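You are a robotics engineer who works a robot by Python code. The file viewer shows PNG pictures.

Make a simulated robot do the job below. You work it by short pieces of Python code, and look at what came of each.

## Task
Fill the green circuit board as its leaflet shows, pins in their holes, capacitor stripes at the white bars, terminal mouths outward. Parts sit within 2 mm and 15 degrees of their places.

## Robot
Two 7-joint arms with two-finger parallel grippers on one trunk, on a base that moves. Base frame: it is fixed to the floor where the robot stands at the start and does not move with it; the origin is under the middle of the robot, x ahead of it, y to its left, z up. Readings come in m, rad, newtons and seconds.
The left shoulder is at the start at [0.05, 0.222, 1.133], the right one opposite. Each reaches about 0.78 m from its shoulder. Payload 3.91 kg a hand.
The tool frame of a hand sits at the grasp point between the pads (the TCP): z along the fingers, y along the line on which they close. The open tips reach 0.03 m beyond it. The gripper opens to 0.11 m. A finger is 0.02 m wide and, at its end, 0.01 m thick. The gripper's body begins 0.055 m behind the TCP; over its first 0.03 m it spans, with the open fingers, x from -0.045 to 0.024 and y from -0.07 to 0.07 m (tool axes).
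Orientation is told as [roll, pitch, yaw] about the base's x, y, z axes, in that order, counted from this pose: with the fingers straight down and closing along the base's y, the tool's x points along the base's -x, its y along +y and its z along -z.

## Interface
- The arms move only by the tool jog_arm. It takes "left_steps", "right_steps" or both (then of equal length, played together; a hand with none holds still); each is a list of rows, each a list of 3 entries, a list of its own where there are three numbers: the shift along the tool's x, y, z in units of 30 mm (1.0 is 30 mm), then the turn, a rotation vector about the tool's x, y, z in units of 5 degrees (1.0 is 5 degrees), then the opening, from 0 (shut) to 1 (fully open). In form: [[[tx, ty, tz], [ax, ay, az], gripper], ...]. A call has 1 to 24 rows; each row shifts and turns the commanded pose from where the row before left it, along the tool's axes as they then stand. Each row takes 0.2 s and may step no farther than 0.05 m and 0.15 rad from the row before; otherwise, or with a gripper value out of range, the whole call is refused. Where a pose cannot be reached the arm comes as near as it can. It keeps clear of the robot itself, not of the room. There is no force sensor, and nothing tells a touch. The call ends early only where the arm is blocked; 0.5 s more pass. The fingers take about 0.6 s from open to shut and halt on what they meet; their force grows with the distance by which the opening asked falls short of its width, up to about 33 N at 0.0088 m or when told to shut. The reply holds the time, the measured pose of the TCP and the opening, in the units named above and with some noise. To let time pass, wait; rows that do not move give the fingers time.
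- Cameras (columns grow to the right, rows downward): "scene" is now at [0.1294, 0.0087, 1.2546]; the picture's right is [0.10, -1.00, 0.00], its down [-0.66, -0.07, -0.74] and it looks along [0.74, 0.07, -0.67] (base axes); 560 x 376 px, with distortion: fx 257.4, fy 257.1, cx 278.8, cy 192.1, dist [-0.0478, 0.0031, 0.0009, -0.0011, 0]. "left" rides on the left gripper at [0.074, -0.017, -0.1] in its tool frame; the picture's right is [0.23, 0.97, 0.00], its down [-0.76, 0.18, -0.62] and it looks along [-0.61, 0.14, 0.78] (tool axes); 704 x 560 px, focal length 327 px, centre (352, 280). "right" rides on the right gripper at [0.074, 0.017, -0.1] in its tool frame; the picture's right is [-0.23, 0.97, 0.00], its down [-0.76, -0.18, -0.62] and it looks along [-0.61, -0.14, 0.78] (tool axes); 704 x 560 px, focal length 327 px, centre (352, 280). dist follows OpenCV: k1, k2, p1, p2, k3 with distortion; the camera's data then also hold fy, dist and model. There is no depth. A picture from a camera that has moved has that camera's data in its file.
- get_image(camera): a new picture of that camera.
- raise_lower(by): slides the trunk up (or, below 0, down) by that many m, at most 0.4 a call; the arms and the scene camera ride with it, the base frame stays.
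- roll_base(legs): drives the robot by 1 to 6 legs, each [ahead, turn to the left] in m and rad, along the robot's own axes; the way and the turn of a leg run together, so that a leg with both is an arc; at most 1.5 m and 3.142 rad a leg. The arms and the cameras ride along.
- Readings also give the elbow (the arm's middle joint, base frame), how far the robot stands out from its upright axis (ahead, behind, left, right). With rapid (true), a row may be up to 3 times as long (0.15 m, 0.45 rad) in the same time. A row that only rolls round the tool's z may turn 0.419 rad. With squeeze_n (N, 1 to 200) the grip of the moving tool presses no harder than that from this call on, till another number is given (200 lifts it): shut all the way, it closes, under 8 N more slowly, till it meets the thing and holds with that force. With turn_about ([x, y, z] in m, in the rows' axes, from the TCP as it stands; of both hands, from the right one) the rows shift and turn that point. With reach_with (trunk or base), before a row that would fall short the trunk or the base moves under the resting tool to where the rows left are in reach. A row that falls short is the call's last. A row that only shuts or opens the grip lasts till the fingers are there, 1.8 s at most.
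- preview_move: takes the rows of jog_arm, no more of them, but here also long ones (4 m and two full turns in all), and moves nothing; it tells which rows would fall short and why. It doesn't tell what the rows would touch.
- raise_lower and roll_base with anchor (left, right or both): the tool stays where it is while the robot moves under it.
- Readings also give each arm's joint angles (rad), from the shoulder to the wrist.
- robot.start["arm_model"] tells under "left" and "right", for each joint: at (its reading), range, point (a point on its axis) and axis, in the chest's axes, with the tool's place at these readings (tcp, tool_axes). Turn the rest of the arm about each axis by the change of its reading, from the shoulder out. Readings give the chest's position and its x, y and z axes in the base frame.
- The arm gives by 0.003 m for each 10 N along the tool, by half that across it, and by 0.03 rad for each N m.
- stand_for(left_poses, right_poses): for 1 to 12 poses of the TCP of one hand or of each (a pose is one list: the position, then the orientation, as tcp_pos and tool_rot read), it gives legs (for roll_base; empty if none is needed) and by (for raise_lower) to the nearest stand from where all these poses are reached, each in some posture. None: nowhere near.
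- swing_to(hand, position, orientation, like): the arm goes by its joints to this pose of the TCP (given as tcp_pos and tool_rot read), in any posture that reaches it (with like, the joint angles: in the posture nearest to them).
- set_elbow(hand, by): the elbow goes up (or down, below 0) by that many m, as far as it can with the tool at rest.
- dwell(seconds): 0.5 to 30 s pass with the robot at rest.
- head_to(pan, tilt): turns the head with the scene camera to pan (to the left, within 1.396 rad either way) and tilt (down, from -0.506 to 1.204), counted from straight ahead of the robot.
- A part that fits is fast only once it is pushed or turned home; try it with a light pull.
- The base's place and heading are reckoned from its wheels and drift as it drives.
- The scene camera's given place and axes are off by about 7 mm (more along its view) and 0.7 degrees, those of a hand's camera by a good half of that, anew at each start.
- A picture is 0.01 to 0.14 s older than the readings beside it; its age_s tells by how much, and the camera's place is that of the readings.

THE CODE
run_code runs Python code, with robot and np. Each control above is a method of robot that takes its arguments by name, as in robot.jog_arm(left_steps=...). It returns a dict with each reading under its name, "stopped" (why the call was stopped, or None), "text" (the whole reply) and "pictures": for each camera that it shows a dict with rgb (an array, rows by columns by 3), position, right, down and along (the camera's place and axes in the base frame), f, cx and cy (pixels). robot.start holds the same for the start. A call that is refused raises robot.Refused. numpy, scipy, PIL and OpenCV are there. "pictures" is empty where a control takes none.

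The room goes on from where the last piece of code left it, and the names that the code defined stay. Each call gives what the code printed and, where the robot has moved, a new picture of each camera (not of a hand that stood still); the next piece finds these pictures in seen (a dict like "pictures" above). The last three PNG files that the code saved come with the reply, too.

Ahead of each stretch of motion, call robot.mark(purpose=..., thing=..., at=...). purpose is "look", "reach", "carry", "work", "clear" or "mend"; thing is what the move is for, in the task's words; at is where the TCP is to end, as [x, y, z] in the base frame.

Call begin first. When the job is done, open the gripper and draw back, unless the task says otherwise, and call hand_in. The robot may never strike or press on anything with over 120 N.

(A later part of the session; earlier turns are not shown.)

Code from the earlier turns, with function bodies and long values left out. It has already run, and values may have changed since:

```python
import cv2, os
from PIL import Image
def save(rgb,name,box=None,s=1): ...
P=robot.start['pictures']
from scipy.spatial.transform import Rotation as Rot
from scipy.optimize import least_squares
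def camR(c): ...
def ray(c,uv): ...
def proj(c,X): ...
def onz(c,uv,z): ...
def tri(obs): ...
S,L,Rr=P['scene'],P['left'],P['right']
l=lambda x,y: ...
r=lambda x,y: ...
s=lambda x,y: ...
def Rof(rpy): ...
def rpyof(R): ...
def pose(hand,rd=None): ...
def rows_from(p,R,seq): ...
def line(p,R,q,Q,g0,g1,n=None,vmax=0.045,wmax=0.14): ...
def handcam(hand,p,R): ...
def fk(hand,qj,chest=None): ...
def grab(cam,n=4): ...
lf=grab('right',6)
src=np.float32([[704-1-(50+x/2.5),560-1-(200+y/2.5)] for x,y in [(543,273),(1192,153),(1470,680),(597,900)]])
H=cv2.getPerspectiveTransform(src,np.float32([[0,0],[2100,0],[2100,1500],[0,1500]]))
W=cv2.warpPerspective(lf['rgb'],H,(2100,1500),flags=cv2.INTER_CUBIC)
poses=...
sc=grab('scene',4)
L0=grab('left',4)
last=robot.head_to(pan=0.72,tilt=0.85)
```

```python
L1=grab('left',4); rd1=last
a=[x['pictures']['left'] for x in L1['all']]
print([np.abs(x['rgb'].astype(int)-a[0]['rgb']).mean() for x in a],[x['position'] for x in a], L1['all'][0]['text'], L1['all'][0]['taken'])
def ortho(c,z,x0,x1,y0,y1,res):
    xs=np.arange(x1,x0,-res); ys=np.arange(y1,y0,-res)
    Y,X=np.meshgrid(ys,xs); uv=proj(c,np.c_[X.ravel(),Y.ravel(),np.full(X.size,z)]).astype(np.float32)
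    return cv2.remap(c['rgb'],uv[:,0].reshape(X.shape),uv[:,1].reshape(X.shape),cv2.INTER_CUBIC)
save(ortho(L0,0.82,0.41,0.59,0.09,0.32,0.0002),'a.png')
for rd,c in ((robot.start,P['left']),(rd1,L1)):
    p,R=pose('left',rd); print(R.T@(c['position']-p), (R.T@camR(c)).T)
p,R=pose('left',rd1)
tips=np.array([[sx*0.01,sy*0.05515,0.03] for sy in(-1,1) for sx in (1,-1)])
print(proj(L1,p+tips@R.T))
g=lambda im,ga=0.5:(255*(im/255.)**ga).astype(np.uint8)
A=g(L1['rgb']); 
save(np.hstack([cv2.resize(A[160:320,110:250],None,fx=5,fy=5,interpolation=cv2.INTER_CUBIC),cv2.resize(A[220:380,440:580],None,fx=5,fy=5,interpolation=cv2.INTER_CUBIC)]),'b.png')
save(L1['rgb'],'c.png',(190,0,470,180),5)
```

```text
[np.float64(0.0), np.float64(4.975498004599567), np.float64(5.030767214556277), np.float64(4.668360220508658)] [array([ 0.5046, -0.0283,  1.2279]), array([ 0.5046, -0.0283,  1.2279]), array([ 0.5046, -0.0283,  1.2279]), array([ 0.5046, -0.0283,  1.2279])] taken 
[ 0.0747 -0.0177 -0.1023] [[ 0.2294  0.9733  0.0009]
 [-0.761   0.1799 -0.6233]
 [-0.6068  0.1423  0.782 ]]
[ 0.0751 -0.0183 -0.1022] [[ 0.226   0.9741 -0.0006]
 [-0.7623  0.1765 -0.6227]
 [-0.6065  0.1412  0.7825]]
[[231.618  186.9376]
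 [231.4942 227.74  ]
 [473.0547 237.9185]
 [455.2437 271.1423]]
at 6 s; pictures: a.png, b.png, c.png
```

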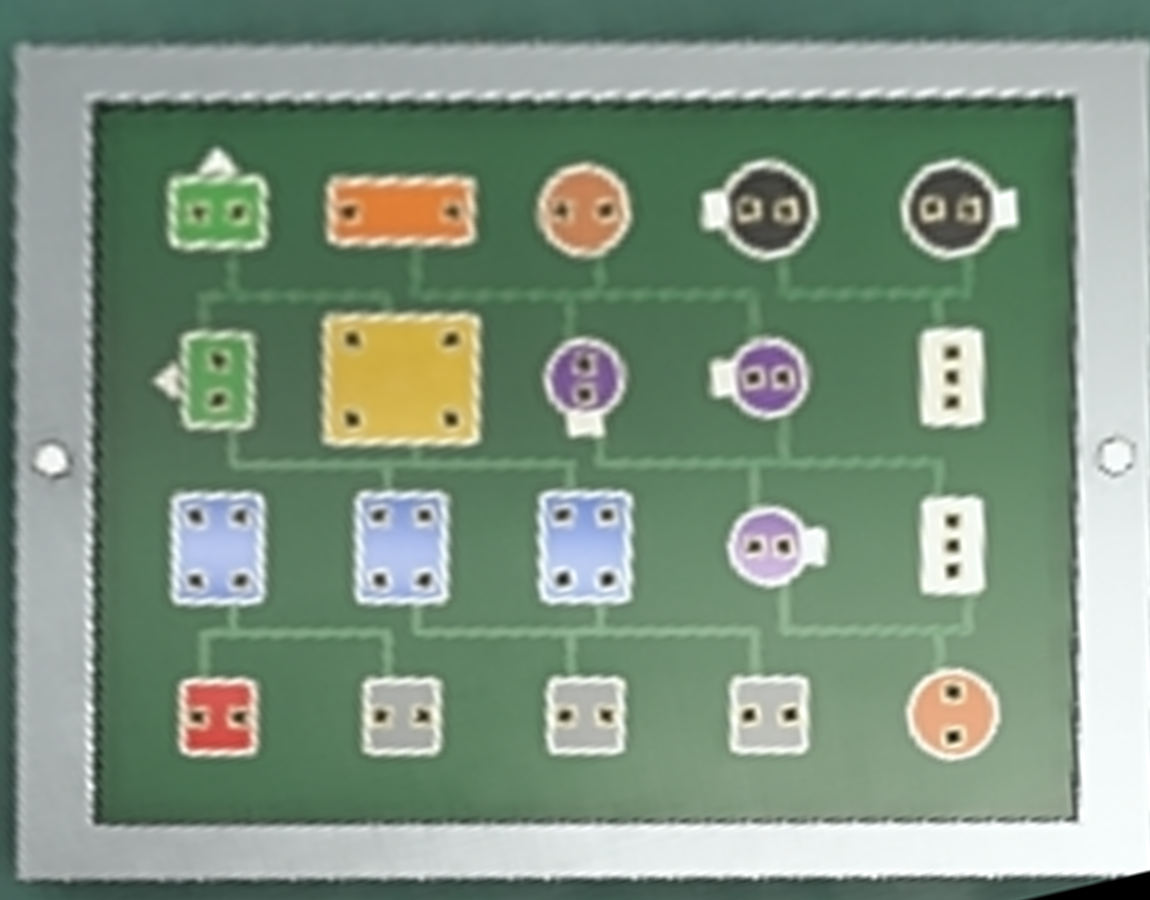

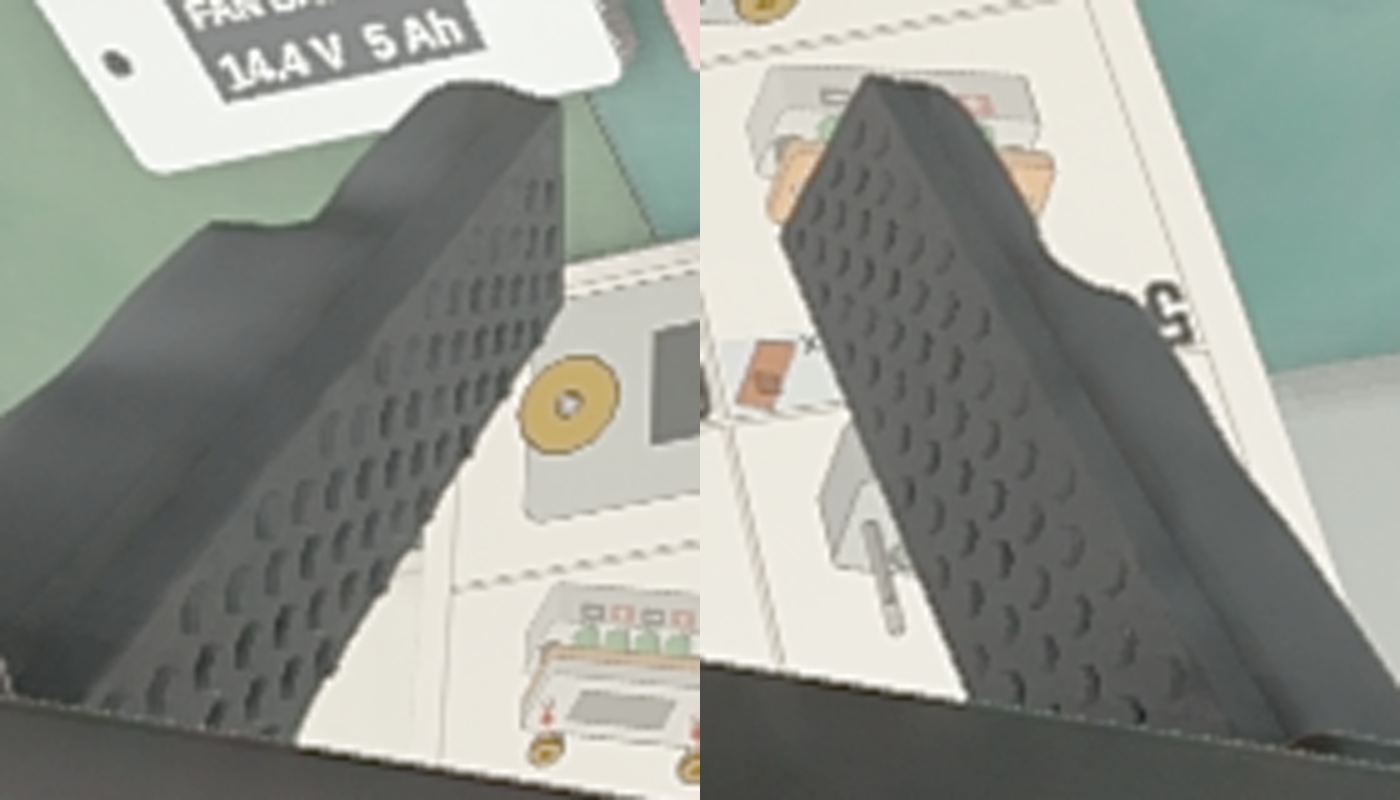

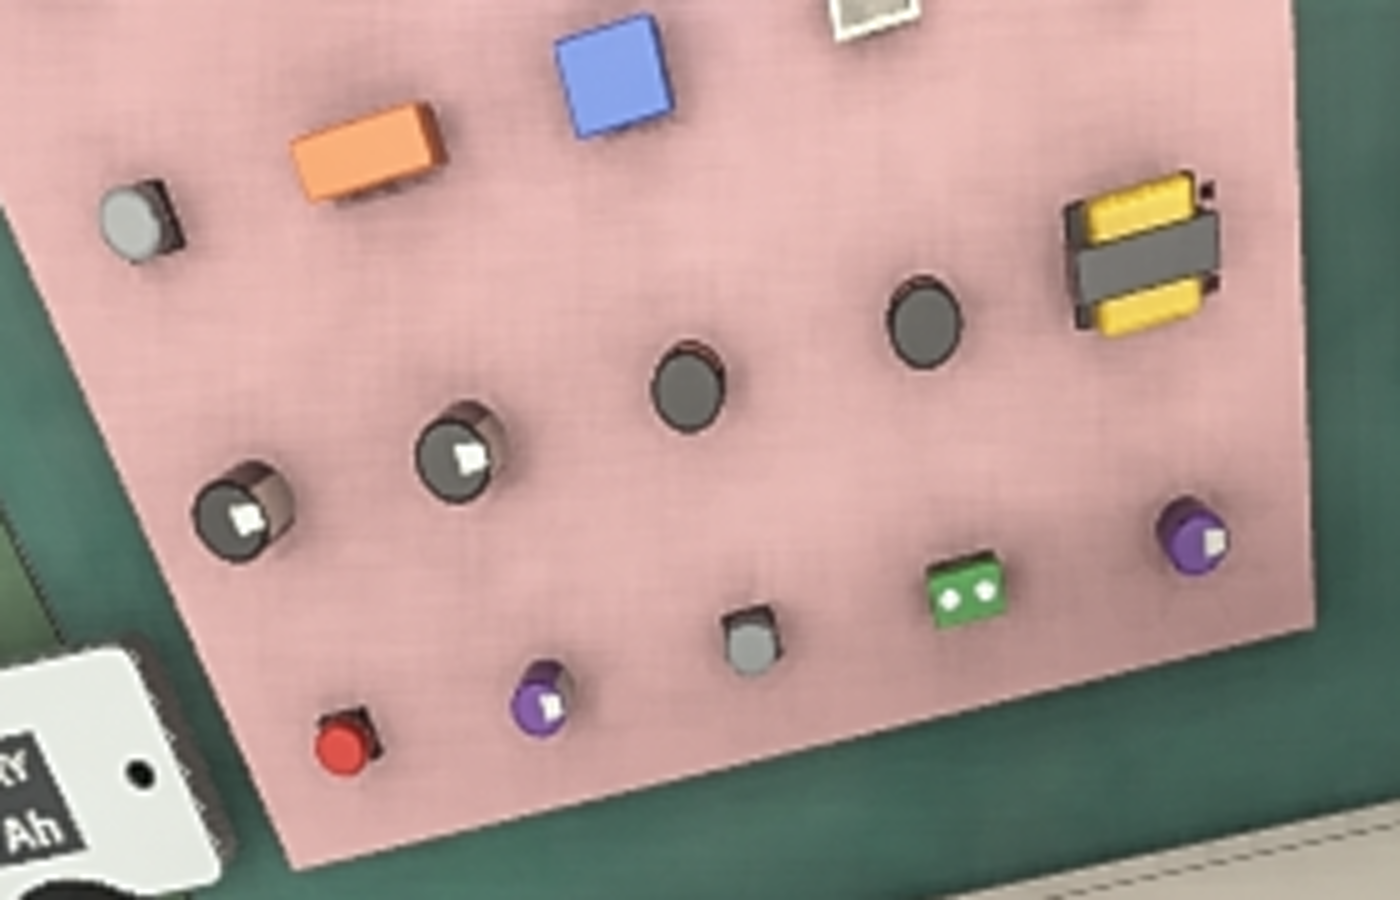

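```python
# board model, board frame: x ahead, y left, mm ; rows 0(far)..3(near), cols 0(left)..4(right)
PX,PY=34.,37.
names=[['termF','film','indF','blkL','blkR'],['termL','trafo','purA','purB','conF'],['rel0','rel1','rel2','purC','conN'],['red','btn1','btn2','btn3','indN']]
pat=dict(termF=[(0,4),(0,-4)],film=[(0,10.5),(0,-10.5)],indF=[(0,4.5),(0,-4.5)],blkL=[(0,3.75),(0,-3.75)],blkR=[(0,3.75),(0,-3.75)],
 termL=[(4,0),(-4,0)],trafo=[(8,10),(8,-10),(-8,10),(-8,-10)],purA=[(3,0),(-3,0)],purB=[(0,3),(0,-3)],conF=[(5,0),(0,0),(-5,0)],
 purC=[(0,3),(0,-3)],conN=[(5,0),(0,0),(-5,0)],indN=[(4.5,0),(-4.5,0)])
for k in('rel0','rel1','rel2'): pat[k]=[(6.5,4.5),(6.5,-4.5),(-6.5,4.5),(-6.5,-4.5)]
for k in('red','btn1','btn2','btn3'): pat[k]=[(0,4.25),(0,-4.25)]
site={names[i][j]:np.array([(1.5-i)*PX,(2-j)*PY]) for i in range(4) for j in range(5)}
HN=[k for k in site for _ in pat[k]]; HB=np.array([site[k]+h for k in site for h in pat[k]])/1000
BW=np.c_[HB+[0.497,0.203],np.full(len(HB),0.817)]
def mock(q,yaw):
    c=handcam('left',np.array(q),Rof([0,0,np.radians(yaw)])); im=L1['rgb'].copy()//2
    for u in proj(c,BW): cv2.circle(im,tuple(int(x) for x in u),2,(0,255,0),-1)
    M=np.array([[0.442+0.0485*i,0.036-0.051*j,0.82] for i in range(4) for j in range(5)])
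    for u in proj(c,M): cv2.circle(im,tuple(int(x) for x in u),4,(255,0,255),-1)
    return im
save(np.vstack([np.hstack([mock([0.51,0.04,1.0],35),mock([0.50,0.06,1.0],45)]),np.hstack([mock([0.50,0.09,1.02],35),mock([0.49,0.036,0.91],90)])]),'a.png')
for nm,uv in (('con1',(194,75)),('con2',(145,63))): print(nm,onz(L0,uv,0.826))
```

```text
con1 [0.4923 0.0283 0.826 ]
con2 [ 0.4929 -0.0201  0.826 ]
at 6 s; pictures: a.png
```

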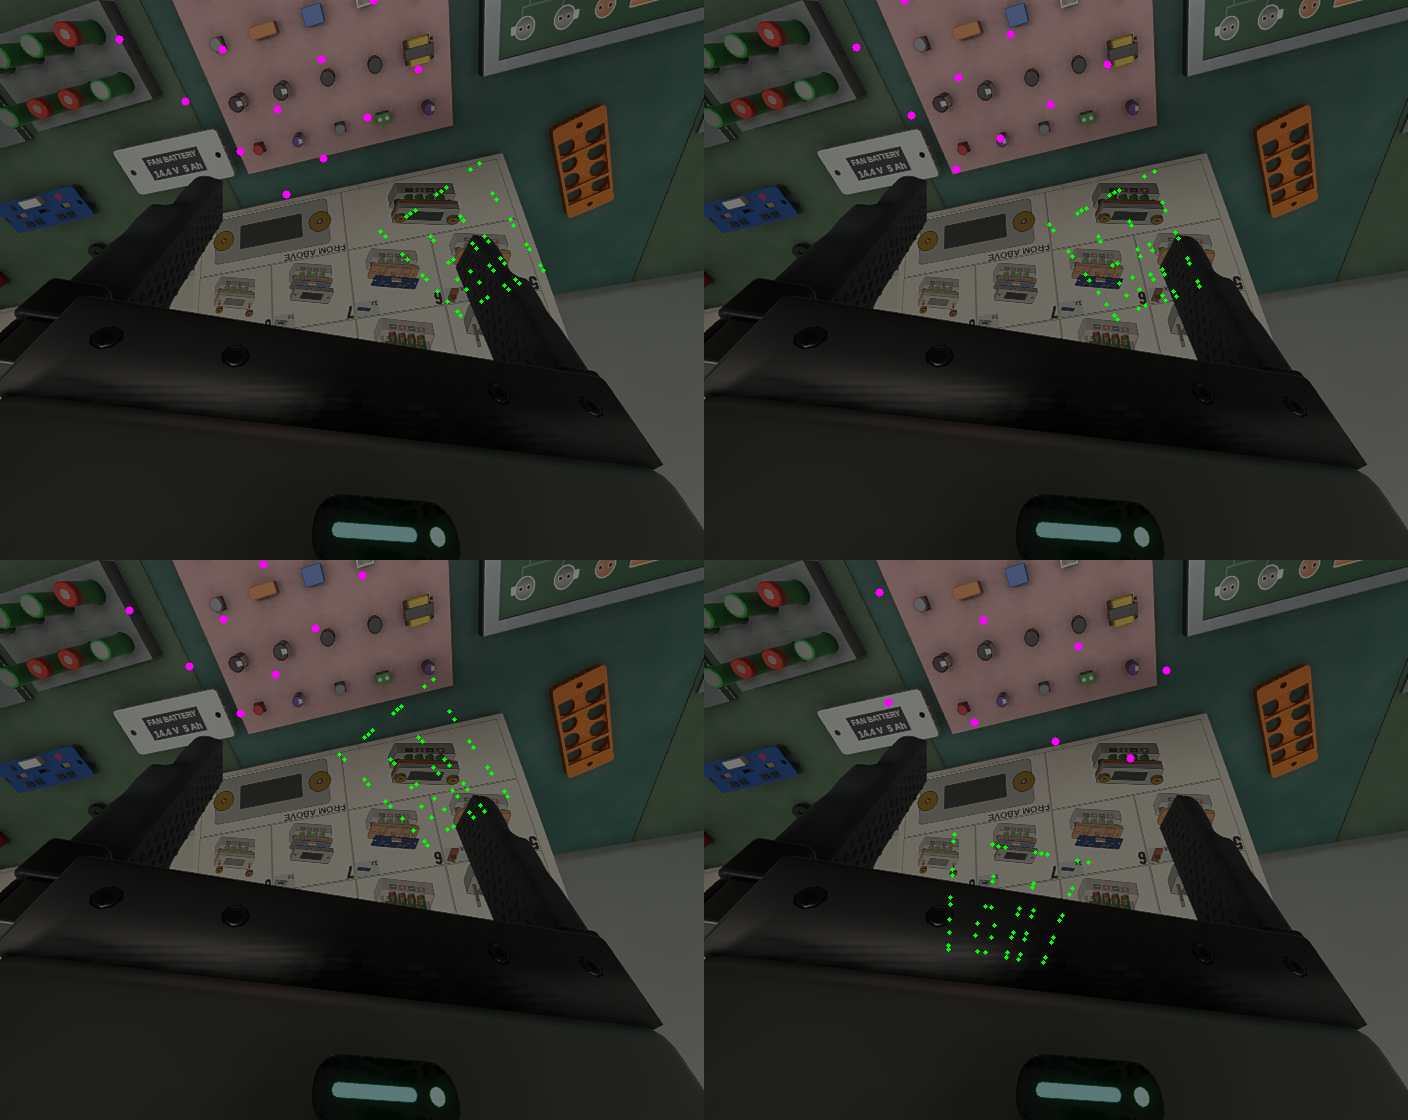

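```python
LOG=[]
def note_view(tag,n=4):
    c=grab('left',n); c['rd']={k:v for k,v in last.items() if k!='pictures'}; c['tag']=tag; del c['all']; LOG.append(c); return c
L1['rd']=rd1; L1['tag']='L1'; LOG.append(L1)
def yawR(deg): return Rof([0,0,np.radians(deg)])
GRIP=[1.0]
def run(seq,**kw):
    global last
    p,R=pose('left'); rows=rows_from(p,R,seq)
    last=robot.jog_arm(left_steps=rows,**kw); GRIP[0]=rows[-1][2]
    print('t',last['clock'],'stopped',last['stopped'],'tcp',last['left_tcp_pos'],'rot',last['left_tool_rot'],'w',last['left_width'],'aim',seq[-1][0].round(4),'q',last['left_joint angles'])
    return last
p,R=pose('left'); q=np.array([0.50,0.055,1.0])
seq=line(p,R,q,yawR(52),1,1)
pv=robot.preview_move(left_steps=rows_from(p,R,seq)); print(len(seq),pv['text'])
if 'every row' in pv['text']:
    robot.mark(purpose='reach',thing='white connector',at=q.tolist())
    run(seq); V=note_view('W1')
    im=V['rgb'].copy(); save(im,'a.png',(200,0,600,360),3.5)
```

```text
14 every row is in reach
t 8.9 stopped None tcp [0.4983, 0.0556, 0.9994] rot [-0.003, 0.0, 0.903] w 0.1103 aim [0.5   0.055 1.   ] q [1.892, 1.117, -1.735, 2.112, -1.389, 1.604, -0.806]
at 9 s; pictures: scene, left, a.png
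```

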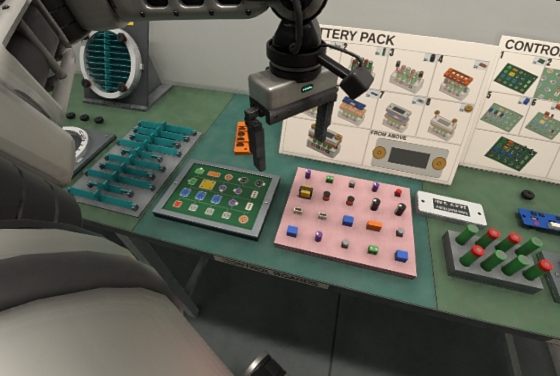

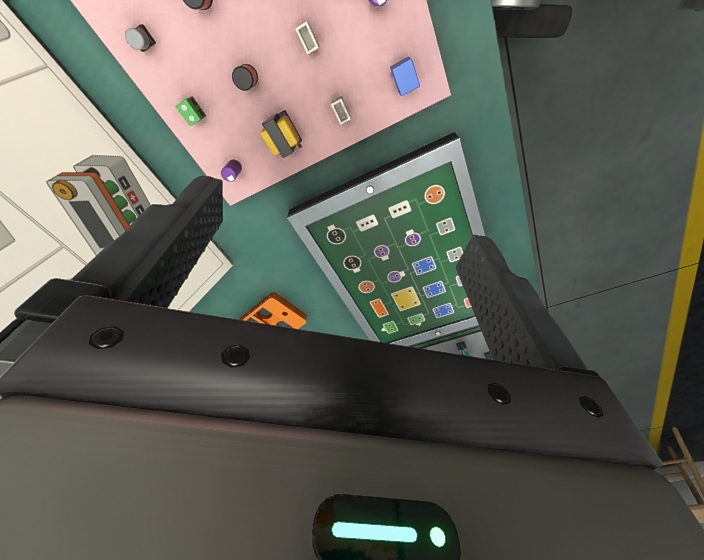

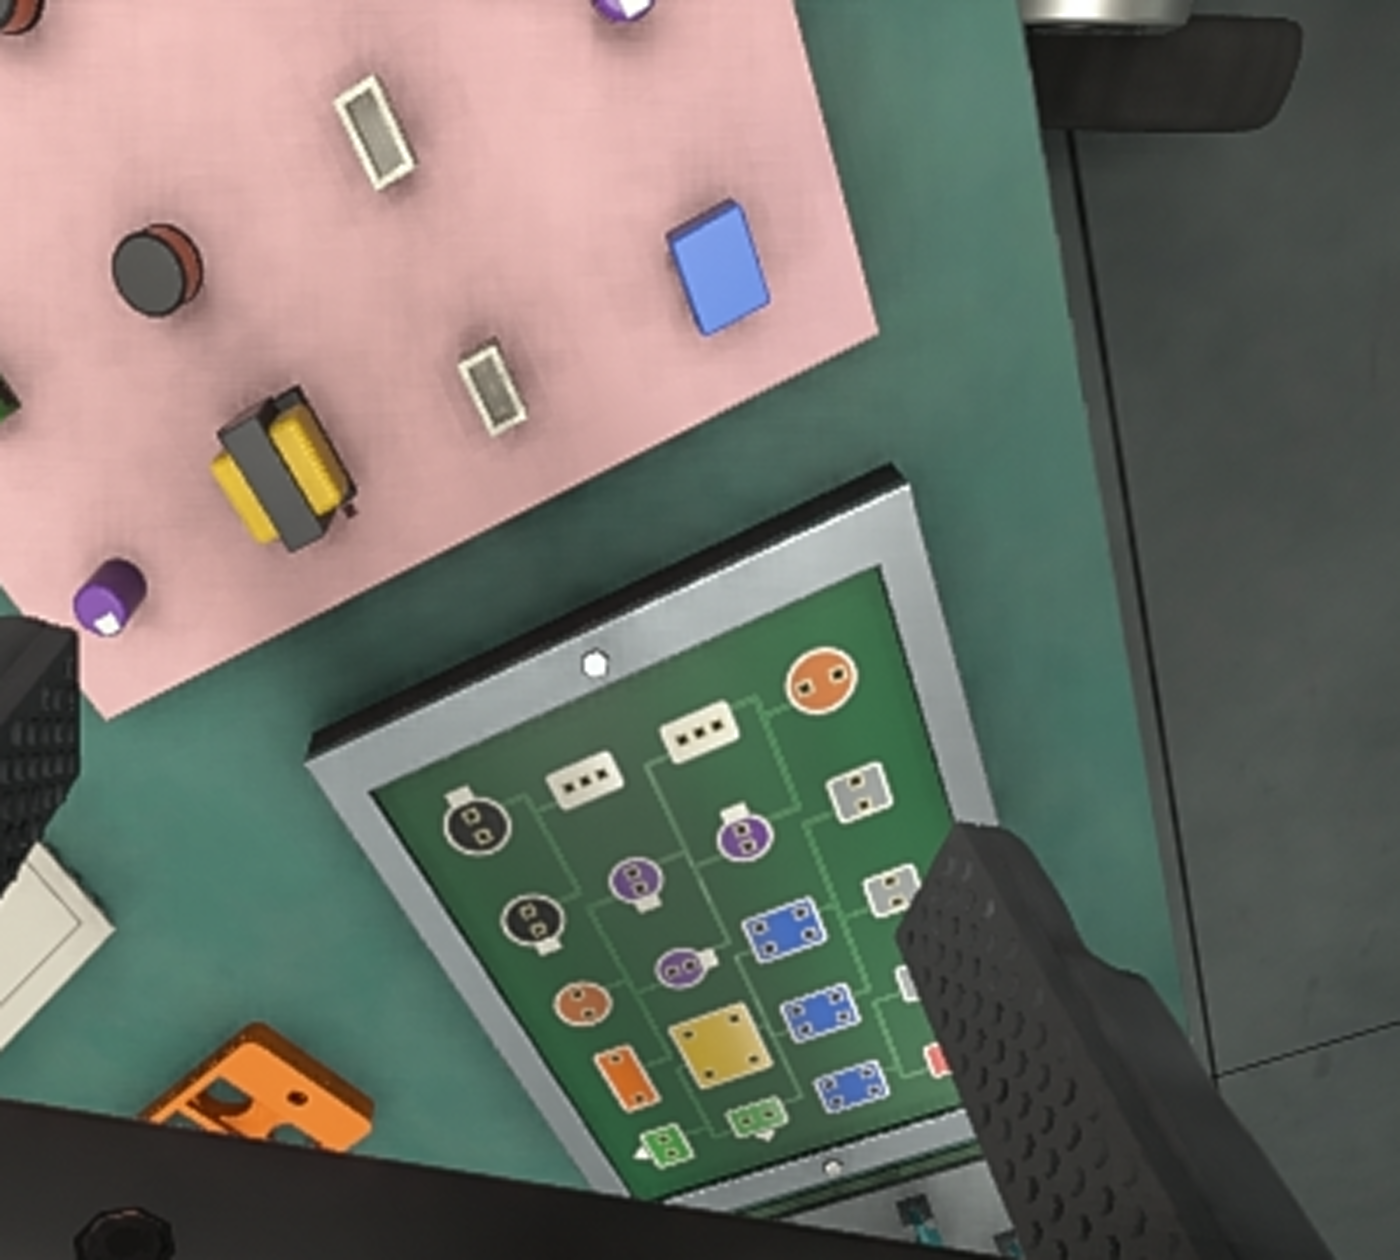

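```python
def mkcam(pos,M,c): return dict(position=np.array(pos),right=M[:,0],down=M[:,1],along=M[:,2],f=c['f'],cx=c['cx'],cy=c['cy'],rgb=c['rgb'])
def patch(cb,ctr,half,res,z=0,img=None):
    a=np.arange(-half,half+res/2,res); Y,X=np.meshgrid(ctr[1]+a,ctr[0]+a)
    uv=proj(cb,np.c_[X.ravel(),Y.ravel(),np.full(X.size,z)]).astype(np.float32)
    return cv2.remap(cb['rgb'] if img is None else img,uv[:,0].reshape(X.shape),uv[:,1].reshape(X.shape),cv2.INTER_CUBIC)
def peak(r):
    i,j=np.unravel_index(np.argmax(r),r.shape); v=r[i,j]
    if i in(0,r.shape[0]-1) or j in(0,r.shape[1]-1): return i,j,-1
    di=0.5*(r[i-1,j]-r[i+1,j])/(r[i-1,j]-2*v+r[i+1,j]); dj=0.5*(r[i,j-1]-r[i,j+1])/(r[i,j-1]-2*v+r[i,j+1])
    return i+di,j+dj,v
def holetpl(sig):
    a=np.abs(np.arange(-40,41)*0.1); m=np.maximum(a[:,None],a[None,:])
    t=np.where(m<1.25,0.,1.).astype(np.float32)
    return cv2.GaussianBlur(t,(0,0),sig*10)[40-17:40+18,40-17:40+18]
def findholes(cb,idx=None,srch=1.3,thr=0.75):
    gray=cb['rgb'].astype(np.float32).mean(2); out={}
    for k in (range(len(HB)) if idx is None else idx):
        X=np.r_[HB[k],0]; u=proj(cb,X)[0]
        if not(6<u[0]<698 and 6<u[1]<400): continue
        d=np.linalg.norm(X-cb['position']); 
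        pt=patch(cb,HB[k],(1.7+srch)/1000,1e-4,img=gray)
        r=cv2.matchTemplate(pt,holetpl(0.6*d/327*1000),cv2.TM_CCOEFF_NORMED)
        i,j,v=peak(r); n=(r.shape[0]-1)/2
        if v>thr and pt.std()>8: out[k]=(proj(cb,np.r_[HB[k]+np.array([i-n,j-n])*1e-4,0])[0],v)
    return out
def pnp(cb,X,uv):
    M0=camR(cb)
    def mk(x): return mkcam(cb['position']+x[:3],Rot.from_rotvec(x[3:]).as_matrix()@M0,cb)
    r=least_squares(lambda x:(proj(mk(x),X)-uv).ravel(),np.zeros(6),loss='soft_l1',f_scale=0.3,x_scale=[1e-3]*3+[5e-3]*3)
    return mk(r.x),r.fun.reshape(-1,2)
def fitboard(c,init):
    cb=mkcam(c['position']-np.array([0.497,0.203,0.817]),camR(c),c)
    X=np.array([np.r_[site[k]/1000,0] for k in init]); cb,e=pnp(cb,X,np.array(list(init.values()),float))
    for it in range(3):
        h=findholes(cb); ks=list(h); cb,e=pnp(cb,np.c_[HB[ks],np.zeros(len(ks))],np.array([h[k][0] for k in ks]))
    print(len(ks),'rms',np.sqrt((e**2).mean()),'pos',cb['position'])
    return cb,h,e
w=lambda x,y:(200+(x+.5)/3.5-.5,(y+.5)/3.5-.5)
cbW,hW,eW=fitboard(V,dict(indN=w(821,681),blkR=w(477,826),termF=w(666,1145),rel0=w(851,1086),purA=w(680,969),conN=w(699,732)))
l=lambda x,y:(240+(x+.5)/5-.5,(y+.5)/5-.5)
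cb0,h0,e0=fitboard(L0,dict(indN=l(285,253),blkR=l(235,750),termF=l(812,883),red=l(962,440),purA=l(561,679)))
for cb,c in((cbW,V),(cb0,L0)):
    Rb=camR(c)@camR(cb).T; print('board rot deg',np.degrees(Rot.from_matrix(Rb).as_rotvec()),'origin',c['position']-Rb@cb['position'])
for cb,h in((cbW,hW),(cb0,h0)):
    print([ (HN[k],((onz(cb,h[k][0],0)[:2]-HB[k])*1000).round(2).tolist()) for k in h])
save(ortho(cbW,0,-0.085,0.085,-0.115,0.115,0.0002),'a.png')
p,R=pose('left'); print(R.T@(V['position']-p), (R.T@camR(V)).T)
```

```text
46 rms 0.06420152819590016 pos [-0.0392 -0.2211  0.2845]
50 rms 0.08204660220428212 pos [-0.0925 -0.0248  0.4101]
board rot deg [-0.4332  0.1047  0.6779] origin [0.5013 0.2073 0.8148]
board rot deg [-0.1187  0.5237  0.2038] origin [0.4982 0.2033 0.8167]
[('termF', [0.05, 0.11]), ('termF', [-0.06, 0.01]), ('film', [-0.06, -0.08]), ('film', [-0.1, 0.01]), ('indF', [0.07, 0.04]), ('indF', [-0.12, -0.16]), ('blkL', [0.09, 0.09]), ('blkL', [-0.08, 0.13]), ('blkR', [-0.01, -0.04]), ('blkR', [-0.01, -0.07]), ('termL', [0.17, -0.0]), ('termL', [-0.1, 0.16]), ('trafo', [0.04, -0.07]), ('trafo', [0.0, -0.03]), ('trafo', [0.08, -0.11]), ('trafo', [-0.11, -0.05]), ('purA', [0.09, 0.01]), ('purA', [0.03, 0.11]), ('purB', [0.1, 0.14]), ('purB', [-0.01, -0.01]), ('conF', [-0.02, -0.0]), ('conF', [0.01, 0.04]), ('conF', [0.0, 0.02]), ('rel0', [0.11, -0.28]), ('rel0', [0.09, -0.05]), ('rel0', [-0.18, 0.28]), ('rel0', [-0.1, 0.05]), ('rel1', [-0.01, 0.12]), ('rel1', [0.06, -0.04]), ('rel1', [-0.0, -0.05]), ('rel1', [-0.12, -0.11]), ('rel2', [-0.1, -0.06]), ('rel2', [0.02, -0.04]), ('rel2', [0.11, -0.0]), ('rel2', [0.03, -0.05]), ('purC', [0.11, 0.04]), ('purC', [-0.01, -0.1]), ('conN', [-0.02, 0.0]), ('conN', [-0.01, -0.03]), ('conN', [0.01, 0.02]), ('btn2', [0.03, -0.02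]), ('btn2', [0.01, 0.14]), ('btn3', [0.01, -0.03]), ('btn3', [-0.01, -0.06]), ('indN', [-0.02, 0.03]), ('indN', [-0.06, 0.02])]
[('termF', [-0.02, -0.18]), ('termF', [-0.01, -0.04]), ('film', [-0.1, 0.09]), ('film', [-0.12, 0.04]), ('indF', [0.07, 0.09]), ('indF', [0.09, 0.14]), ('blkL', [0.35, 0.28]), ('blkL', [-0.26, 0.11]), ('blkR', [0.3, 0.05]), ('blkR', [-0.21, 0.26]), ('termL', [0.07, -0.07]), ('termL', [0.07, -0.03]), ('trafo', [0.18, -0.15]), ('trafo', [0.05, -0.13]), ('trafo', [-0.03, -0.04]), ('trafo', [-0.07, -0.02]), ('purA', [-0.02, 0.16]), ('purA', [-0.14, 0.11]), ('purB', [0.04, 0.01]), ('purB', [0.12, 0.02]), ('conF', [-0.03, -0.11]), ('conF', [0.03, -0.07]), ('conF', [-0.02, -0.07]), ('rel0', [0.08, 0.05]), ('rel0', [0.01, 0.01]), ('rel0', [-0.01, 0.07]), ('rel0', [-0.01, -0.04]), ('rel1', [0.06, 0.11]), ('rel1', [0.01, -0.13]), ('rel1', [-0.03, -0.1]), ('rel1', [-0.06, -0.12]), ('rel2', [0.04, 0.06]), ('rel2', [0.02, 0.07]), ('rel2', [0.0, -0.02]), ('rel2', [-0.0, 0.01]), ('purC', [-0.02, -0.11]), ('purC', [-0.03, -0.01]), ('conN', [-0.03, -0.02]), ('conN', [-0.06, -0.08]), ('conN', [-0.03, -0.02]), ('red', [0.02, 0.03]), ('red', [-0.05, -0.0]), ('btn1', [0.09, 0.03]), ('btn1', [0.0, -0.01]), ('btn2', [-0.01, -0.05]), ('btn2', [0.01, 0.07]), ('btn3', [-0.07, -0.09]), ('btn3', [0.03, 0.02]), ('indN', [-0.0, -0.0]), ('indN', [-0.05, 0.03])]
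[ 0.0737 -0.0162 -0.1016] [[ 0.2274  0.9738  0.002 ]
 [-0.7626  0.1794 -0.6216]
 [-0.6056  0.1398  0.7834]]
at 9 s; pictures: a.png
```

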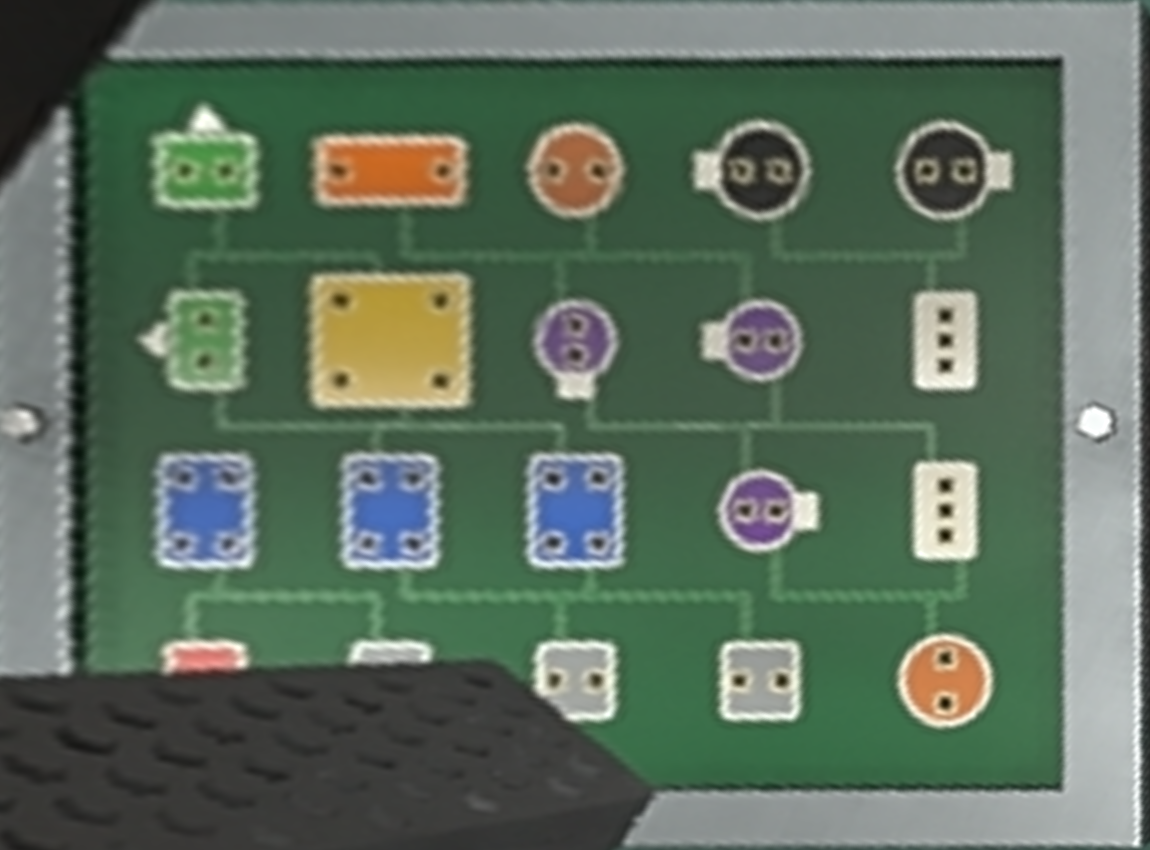

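```python
# nominal mount (mean of readings)
ts=[];Ms=[]
for rd,c in ((robot.start,P['left']),(rd1,L1),(V['rd'],V)):
    p,R=pose('left',rd); ts.append(R.T@(c['position']-p)); Ms.append(R.T@camR(c))
TN=np.mean(ts,0); MN=Rot.from_matrix(Ms).mean().as_matrix(); print(TN,MN.T)
def toolpose(c):
    R=camR(c)@MN.T; return c['position']-R@TN,R
HE=np.zeros(6)
def camtool(he=None):
    he=HE if he is None else he
    return mkcam(TN+he[:3],Rot.from_rotvec(he[3:]).as_matrix()@MN,L1)
def true(c,he=None):
    p,R=toolpose(c); ct=camtool(he); return mkcam(p+R@ct['position'],R@camR(ct),c)
FT=[(0.1103,[(1,-1,222.0,180.0),(-1,-1,222.2,220.6),(1,1,473.2,235.0),(-1,1,456.0,266.6)])]
cb1=mkcam(L1['position']-np.array([0.5013,0.2073,0.8148]),Rot.from_euler('z',-0.012).as_matrix()@camR(L1),L1)
print(proj(cb1,np.array([np.r_[site[k]/1000,0] for k in('blkR','blkL','indF')])))
cb1,_=pnp(cb1,np.array([np.r_[site[k]/1000,0] for k in('blkR','blkL','indF')]),np.array([[523,29],[566,18],[606,7.]]))
h1=findholes(cb1,thr=0.6,srch=2); print({HN[k]+str(k):v for k,v in h1.items()})
save(L1['rgb'],'a.png',(470,0,704,90),6)
```

```text
[ 0.0745 -0.0174 -0.102 ] [[ 0.2276  0.9738  0.0008]
 [-0.762   0.1786 -0.6225]
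 [-0.6063  0.1411  0.7826]]
[[519.3459  30.9997]
 [558.4805  20.4245]
 [598.8949   9.5034]]
{'indF5': (array([600.0727,   7.0681]), np.float32(0.87057394)), 'blkL7': (array([560.0451,  18.0532]), np.float32(0.8413393)), 'blkR8': (array([528.2021,  26.797 ]), np.float32(0.8564576)), 'blkR9': (array([520.3077,  28.9616]), np.float32(0.81892645))}
at 9 s; pictures: a.png
```

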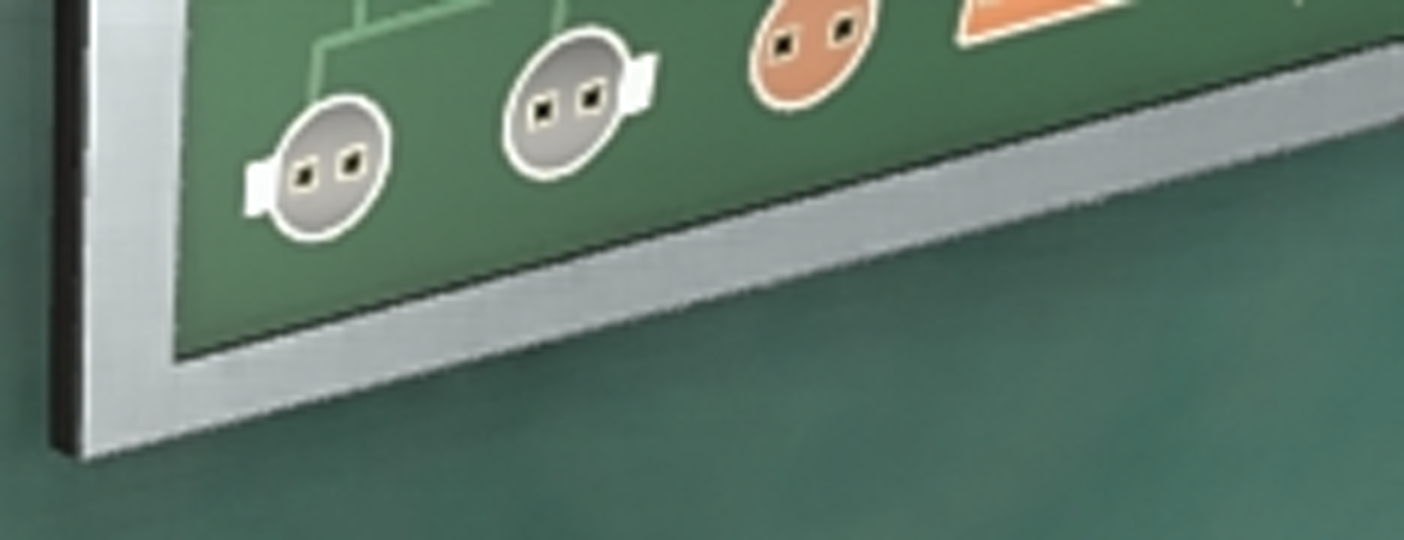

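```python
L1['holes']={k:v for k,v in h1.items()}; V['holes']=hW; L0['holes']=h0
L0['free']=True
VIEWS=[L0,L1,V]
BP=np.array([0.501,0.207,0.815,0.01,1.0])
def bworld(Xb,bp=None):
    bp=BP if bp is None else bp
    Xb=np.atleast_2d(Xb); 
    if Xb.shape[1]==2: Xb=np.c_[Xb,np.zeros(len(Xb))]
    return bp[:3]+(Xb*bp[4])@Rot.from_euler('z',bp[3]).as_matrix().T
def bundle(views,sp=3e-4,sr=1.2e-3,fw=1/0.7,verbose=True,ss=0.01):
    def res(x):
        he=x[:6];bp=x[6:11];fg=x[11:13]; out=[he[:3]/0.004,he[3:]/0.007,[(bp[4]-1)/ss],[fg[0]/0.0007,fg[1]/0.0007]]
        for n,c in enumerate(views):
            d=x[13+6*n:19+6*n]; p,R=toolpose(c); ct=camtool(he)
            p=p+d[:3];R=Rot.from_rotvec(d[3:]).as_matrix()@R
            cc=mkcam(p+R@ct['position'],R@camR(ct),c)
            ks=list(c['holes']); out.append(((proj(cc,bworld(HB[ks],bp))-np.array([c['holes'][k][0] for k in ks]))/0.15).ravel())
            s=np.array([sp]*3+[sr]*3)
            if c.get('free'): s[[0,1,5]]=0.02; s[2:5]*=2
            out.append(d/s)
        ct=camtool(he)
        for wd,pts in FT:
            pts=np.array(pts); X=np.c_[pts[:,0]*(0.01+fg[1]),pts[:,1]*(wd/2+fg[0]),np.full(len(pts),0.03)]
            out.append(((proj(ct,X)-pts[:,2:])*fw).ravel())
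        return np.concatenate(out)
    x0=np.r_[HE,BP,0,0,np.zeros(6*len(views))]
    r=least_squares(res,x0,x_scale=np.full(len(x0),1e-3),loss='soft_l1',f_scale=2)
    sd=np.sqrt(np.diag(np.linalg.inv(r.jac.T@r.jac)))
    if verbose:
        print('HE',(r.x[:6]*1000).round(2),'sd',(sd[:6]*1000).round(2)); print('BP',r.x[6:11],'sd',sd[6:11],'finger',r.x[11:13]*1000)
        for n,c in enumerate(views): print(c.get('tag'),(r.x[13+6*n:19+6*n]*1000).round(2))
        print('finger res',(r.fun[-sum(2*len(p) for _,p in FT):]/fw).round(1))
    return r.x
x=bundle(VIEWS); HE=x[:6];BP=x[6:11]
tV,t1=true(V),true(L1)
c5=lambda x,y:(190+(x+.5)/5-.5,(y+.5)/5-.5)
print('mat far left',tri([(tV,w(106,719)),(t1,c5(1315,628))]))
print('term top',tri([(tV,(189,111)),(t1,c5(966,595))]))
print('ind top',tri([(tV,w(150,271)),(t1,c5(923,324))]))
print('pur top',tri([(tV,w(101,606)),(t1,c5(1194,544))]))
print('con2 corner',tri([(tV,w(379,191)),(t1,c5(918,15))]),tri([(tV,w(335,101)),(t1,c5(836,40))]))
for z in(0.82,0.825): print(z,[onz(tV,w(*u),z) for u in[(458,363),(493,344),(527,418),(495,436)]])
```

```text
HE [-1.33  1.24  1.59 -2.74 -7.66 -1.31] sd [0.62 0.4  0.94 1.36 1.39 2.81]
BP [0.5016 0.2127 0.8132 0.0141 1.0066] sd [0.0007 0.0012 0.002  0.003  0.0047] finger [ 1.0691 -0.4789]
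None [-1.79  6.64  0.07 -0.24 -0.6   9.26]
L1 [ 0.05  0.1  -0.07 -0.03 -0.26 -1.02]
W1 [-0.04 -0.1   0.05 -0.06  0.34  0.74]
finger res [-0.2  0.4  0.2  0.   0.  -0.5 -0.3  0.2]
mat far left (array([0.6315, 0.0671, 0.811 ]), [array([0., 0.]), array([-0.,  0.])])
term top (array([ 0.6046, -0.0126,  0.8204]), [array([-0.1, -0.1]), array([ 0.1, -0. ])])
ind top (array([ 0.5504, -0.0136,  0.8292]), [array([-0.1, -0.4]), array([0.2, 0. ])])
pur top (array([0.6025, 0.0374, 0.831 ]), [array([-0.2, -0.3]), array([ 0.2, -0.1])])
con2 corner (array([ 0.5028, -0.0056,  0.8208]), [array([-0.2, -0.8]), array([0.5, 0. ])]) (array([ 0.5031, -0.0216,  0.8221]), [array([-0.1, -0.8]), array([0.4, 0.1])])
0.82 [array([0.5029, 0.0291, 0.82  ]), array([0.4943, 0.0291, 0.82  ]), array([0.4939, 0.0455, 0.82  ]), array([0.5021, 0.0458, 0.82  ])]
0.825 [array([0.5022, 0.0284, 0.825 ]), array([0.4938, 0.0284, 0.825 ]), array([0.4934, 0.0445, 0.825 ]), array([0.5014, 0.0448, 0.825 ])]
at 9 s; pictures: none, as the robot has not moved
```

```python
def cur():
    return toolpose(last['pictures']['left']) if last.get('pictures') and 'left' in last['pictures'] else pose('left')
p,R=pose('left'); q=np.array([0.4982,0.037,0.875])
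seq=line(p,R,q,yawR(90.8),1,0.024/0.11,n=7)
robot.mark(purpose='reach',thing='white connector',at=[0.4982,0.037,0.843])
run(seq); V2=note_view('W2')
print(toolpose(V2)[0],rpyof(toolpose(V2)[1]),toolpose(last['pictures']['left'])[0])
save(g(V2['rgb'],0.7),'a.png',(290,130,450,290),8)
```

```text
t 10.7 stopped None tcp [0.4974, 0.0371, 0.8763] rot [0.006, -0.002, 1.585] w 0.0242 aim [0.4982 0.037  0.875 ] q [1.651, 1.025, -1.901, 2.068, -1.656, 1.325, -0.065]
Traceback (most recent call last):
  File "code17", line 8, in <module>
    print(toolpose(V2)[0],rpyof(toolpose(V2)[1]),toolpose(last['pictures']['left'])[0])
                                                          ~~~~~~~~~~~~~~~~^^^^^^^^
KeyError: 'left'
at 11 s; pictures: scene, left
```

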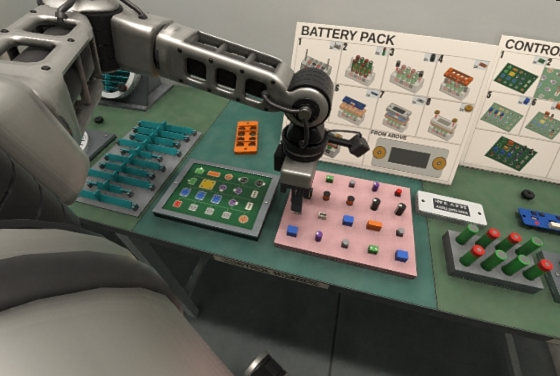

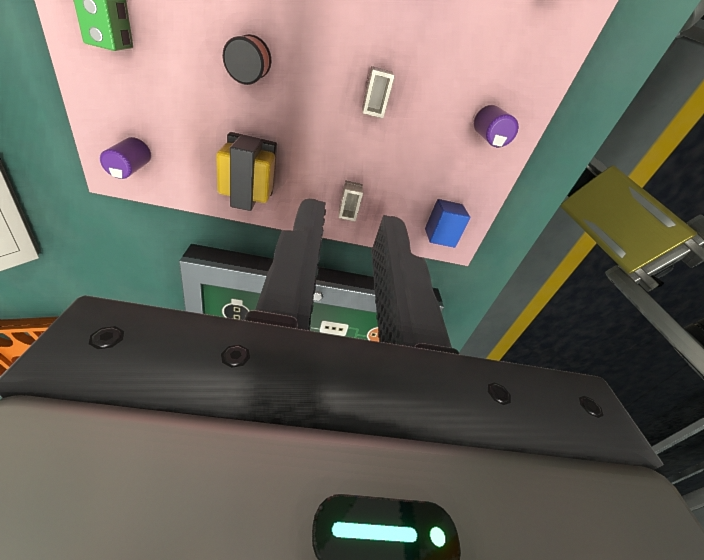

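```python
print(toolpose(V2)[0],rpyof(toolpose(V2)[1]),toolpose(seen['left'])[0])
V2=note_view('W2',8); LOG.pop(-2)
def zoom(c,box,s,ga=0.7,pts=(),lines=(),name=None):
    im=cv2.resize(g(c['rgb'],ga)[box[1]:box[3],box[0]:box[2]],None,fx=s,fy=s,interpolation=cv2.INTER_CUBIC)
    f=lambda u:(int(round(((u[0]-box[0]+.5)*s-.5)*16)),int(round(((u[1]-box[1]+.5)*s-.5)*16)))
    for u in pts: cv2.circle(im,f(u),2*16,(255,0,0),-1,cv2.LINE_AA,4)
    for a,b in lines: cv2.line(im,f(a),f(b),(0,255,255),1,cv2.LINE_AA,4)
    if name: Image.fromarray(im).save(name)
    return im
wd=0.0242
ft=proj(camtool(),np.array([[sx*0.0095,sy*(wd/2+0.001),0.03] for sy in(-1,1) for sx in (1,-1)]))
t2=true(V2)
zoom(V2,(280,165,420,285),10,0.55,pts=list(ft)+list(proj(t2,[[0.4982,0.037,0.821]])),name='a.png')
zoom(V2,(200,20,420,220),6,0.7,name='b.png')
zoom(V2,(60,0,200,210),6,0.7,name='c.png')
```

```text
[0.4968 0.037  0.8748] [ 0.0064 -0.0021  1.584 ] [0.4968 0.037  0.8748]
at 11 s; pictures: a.png, b.png, c.png
```

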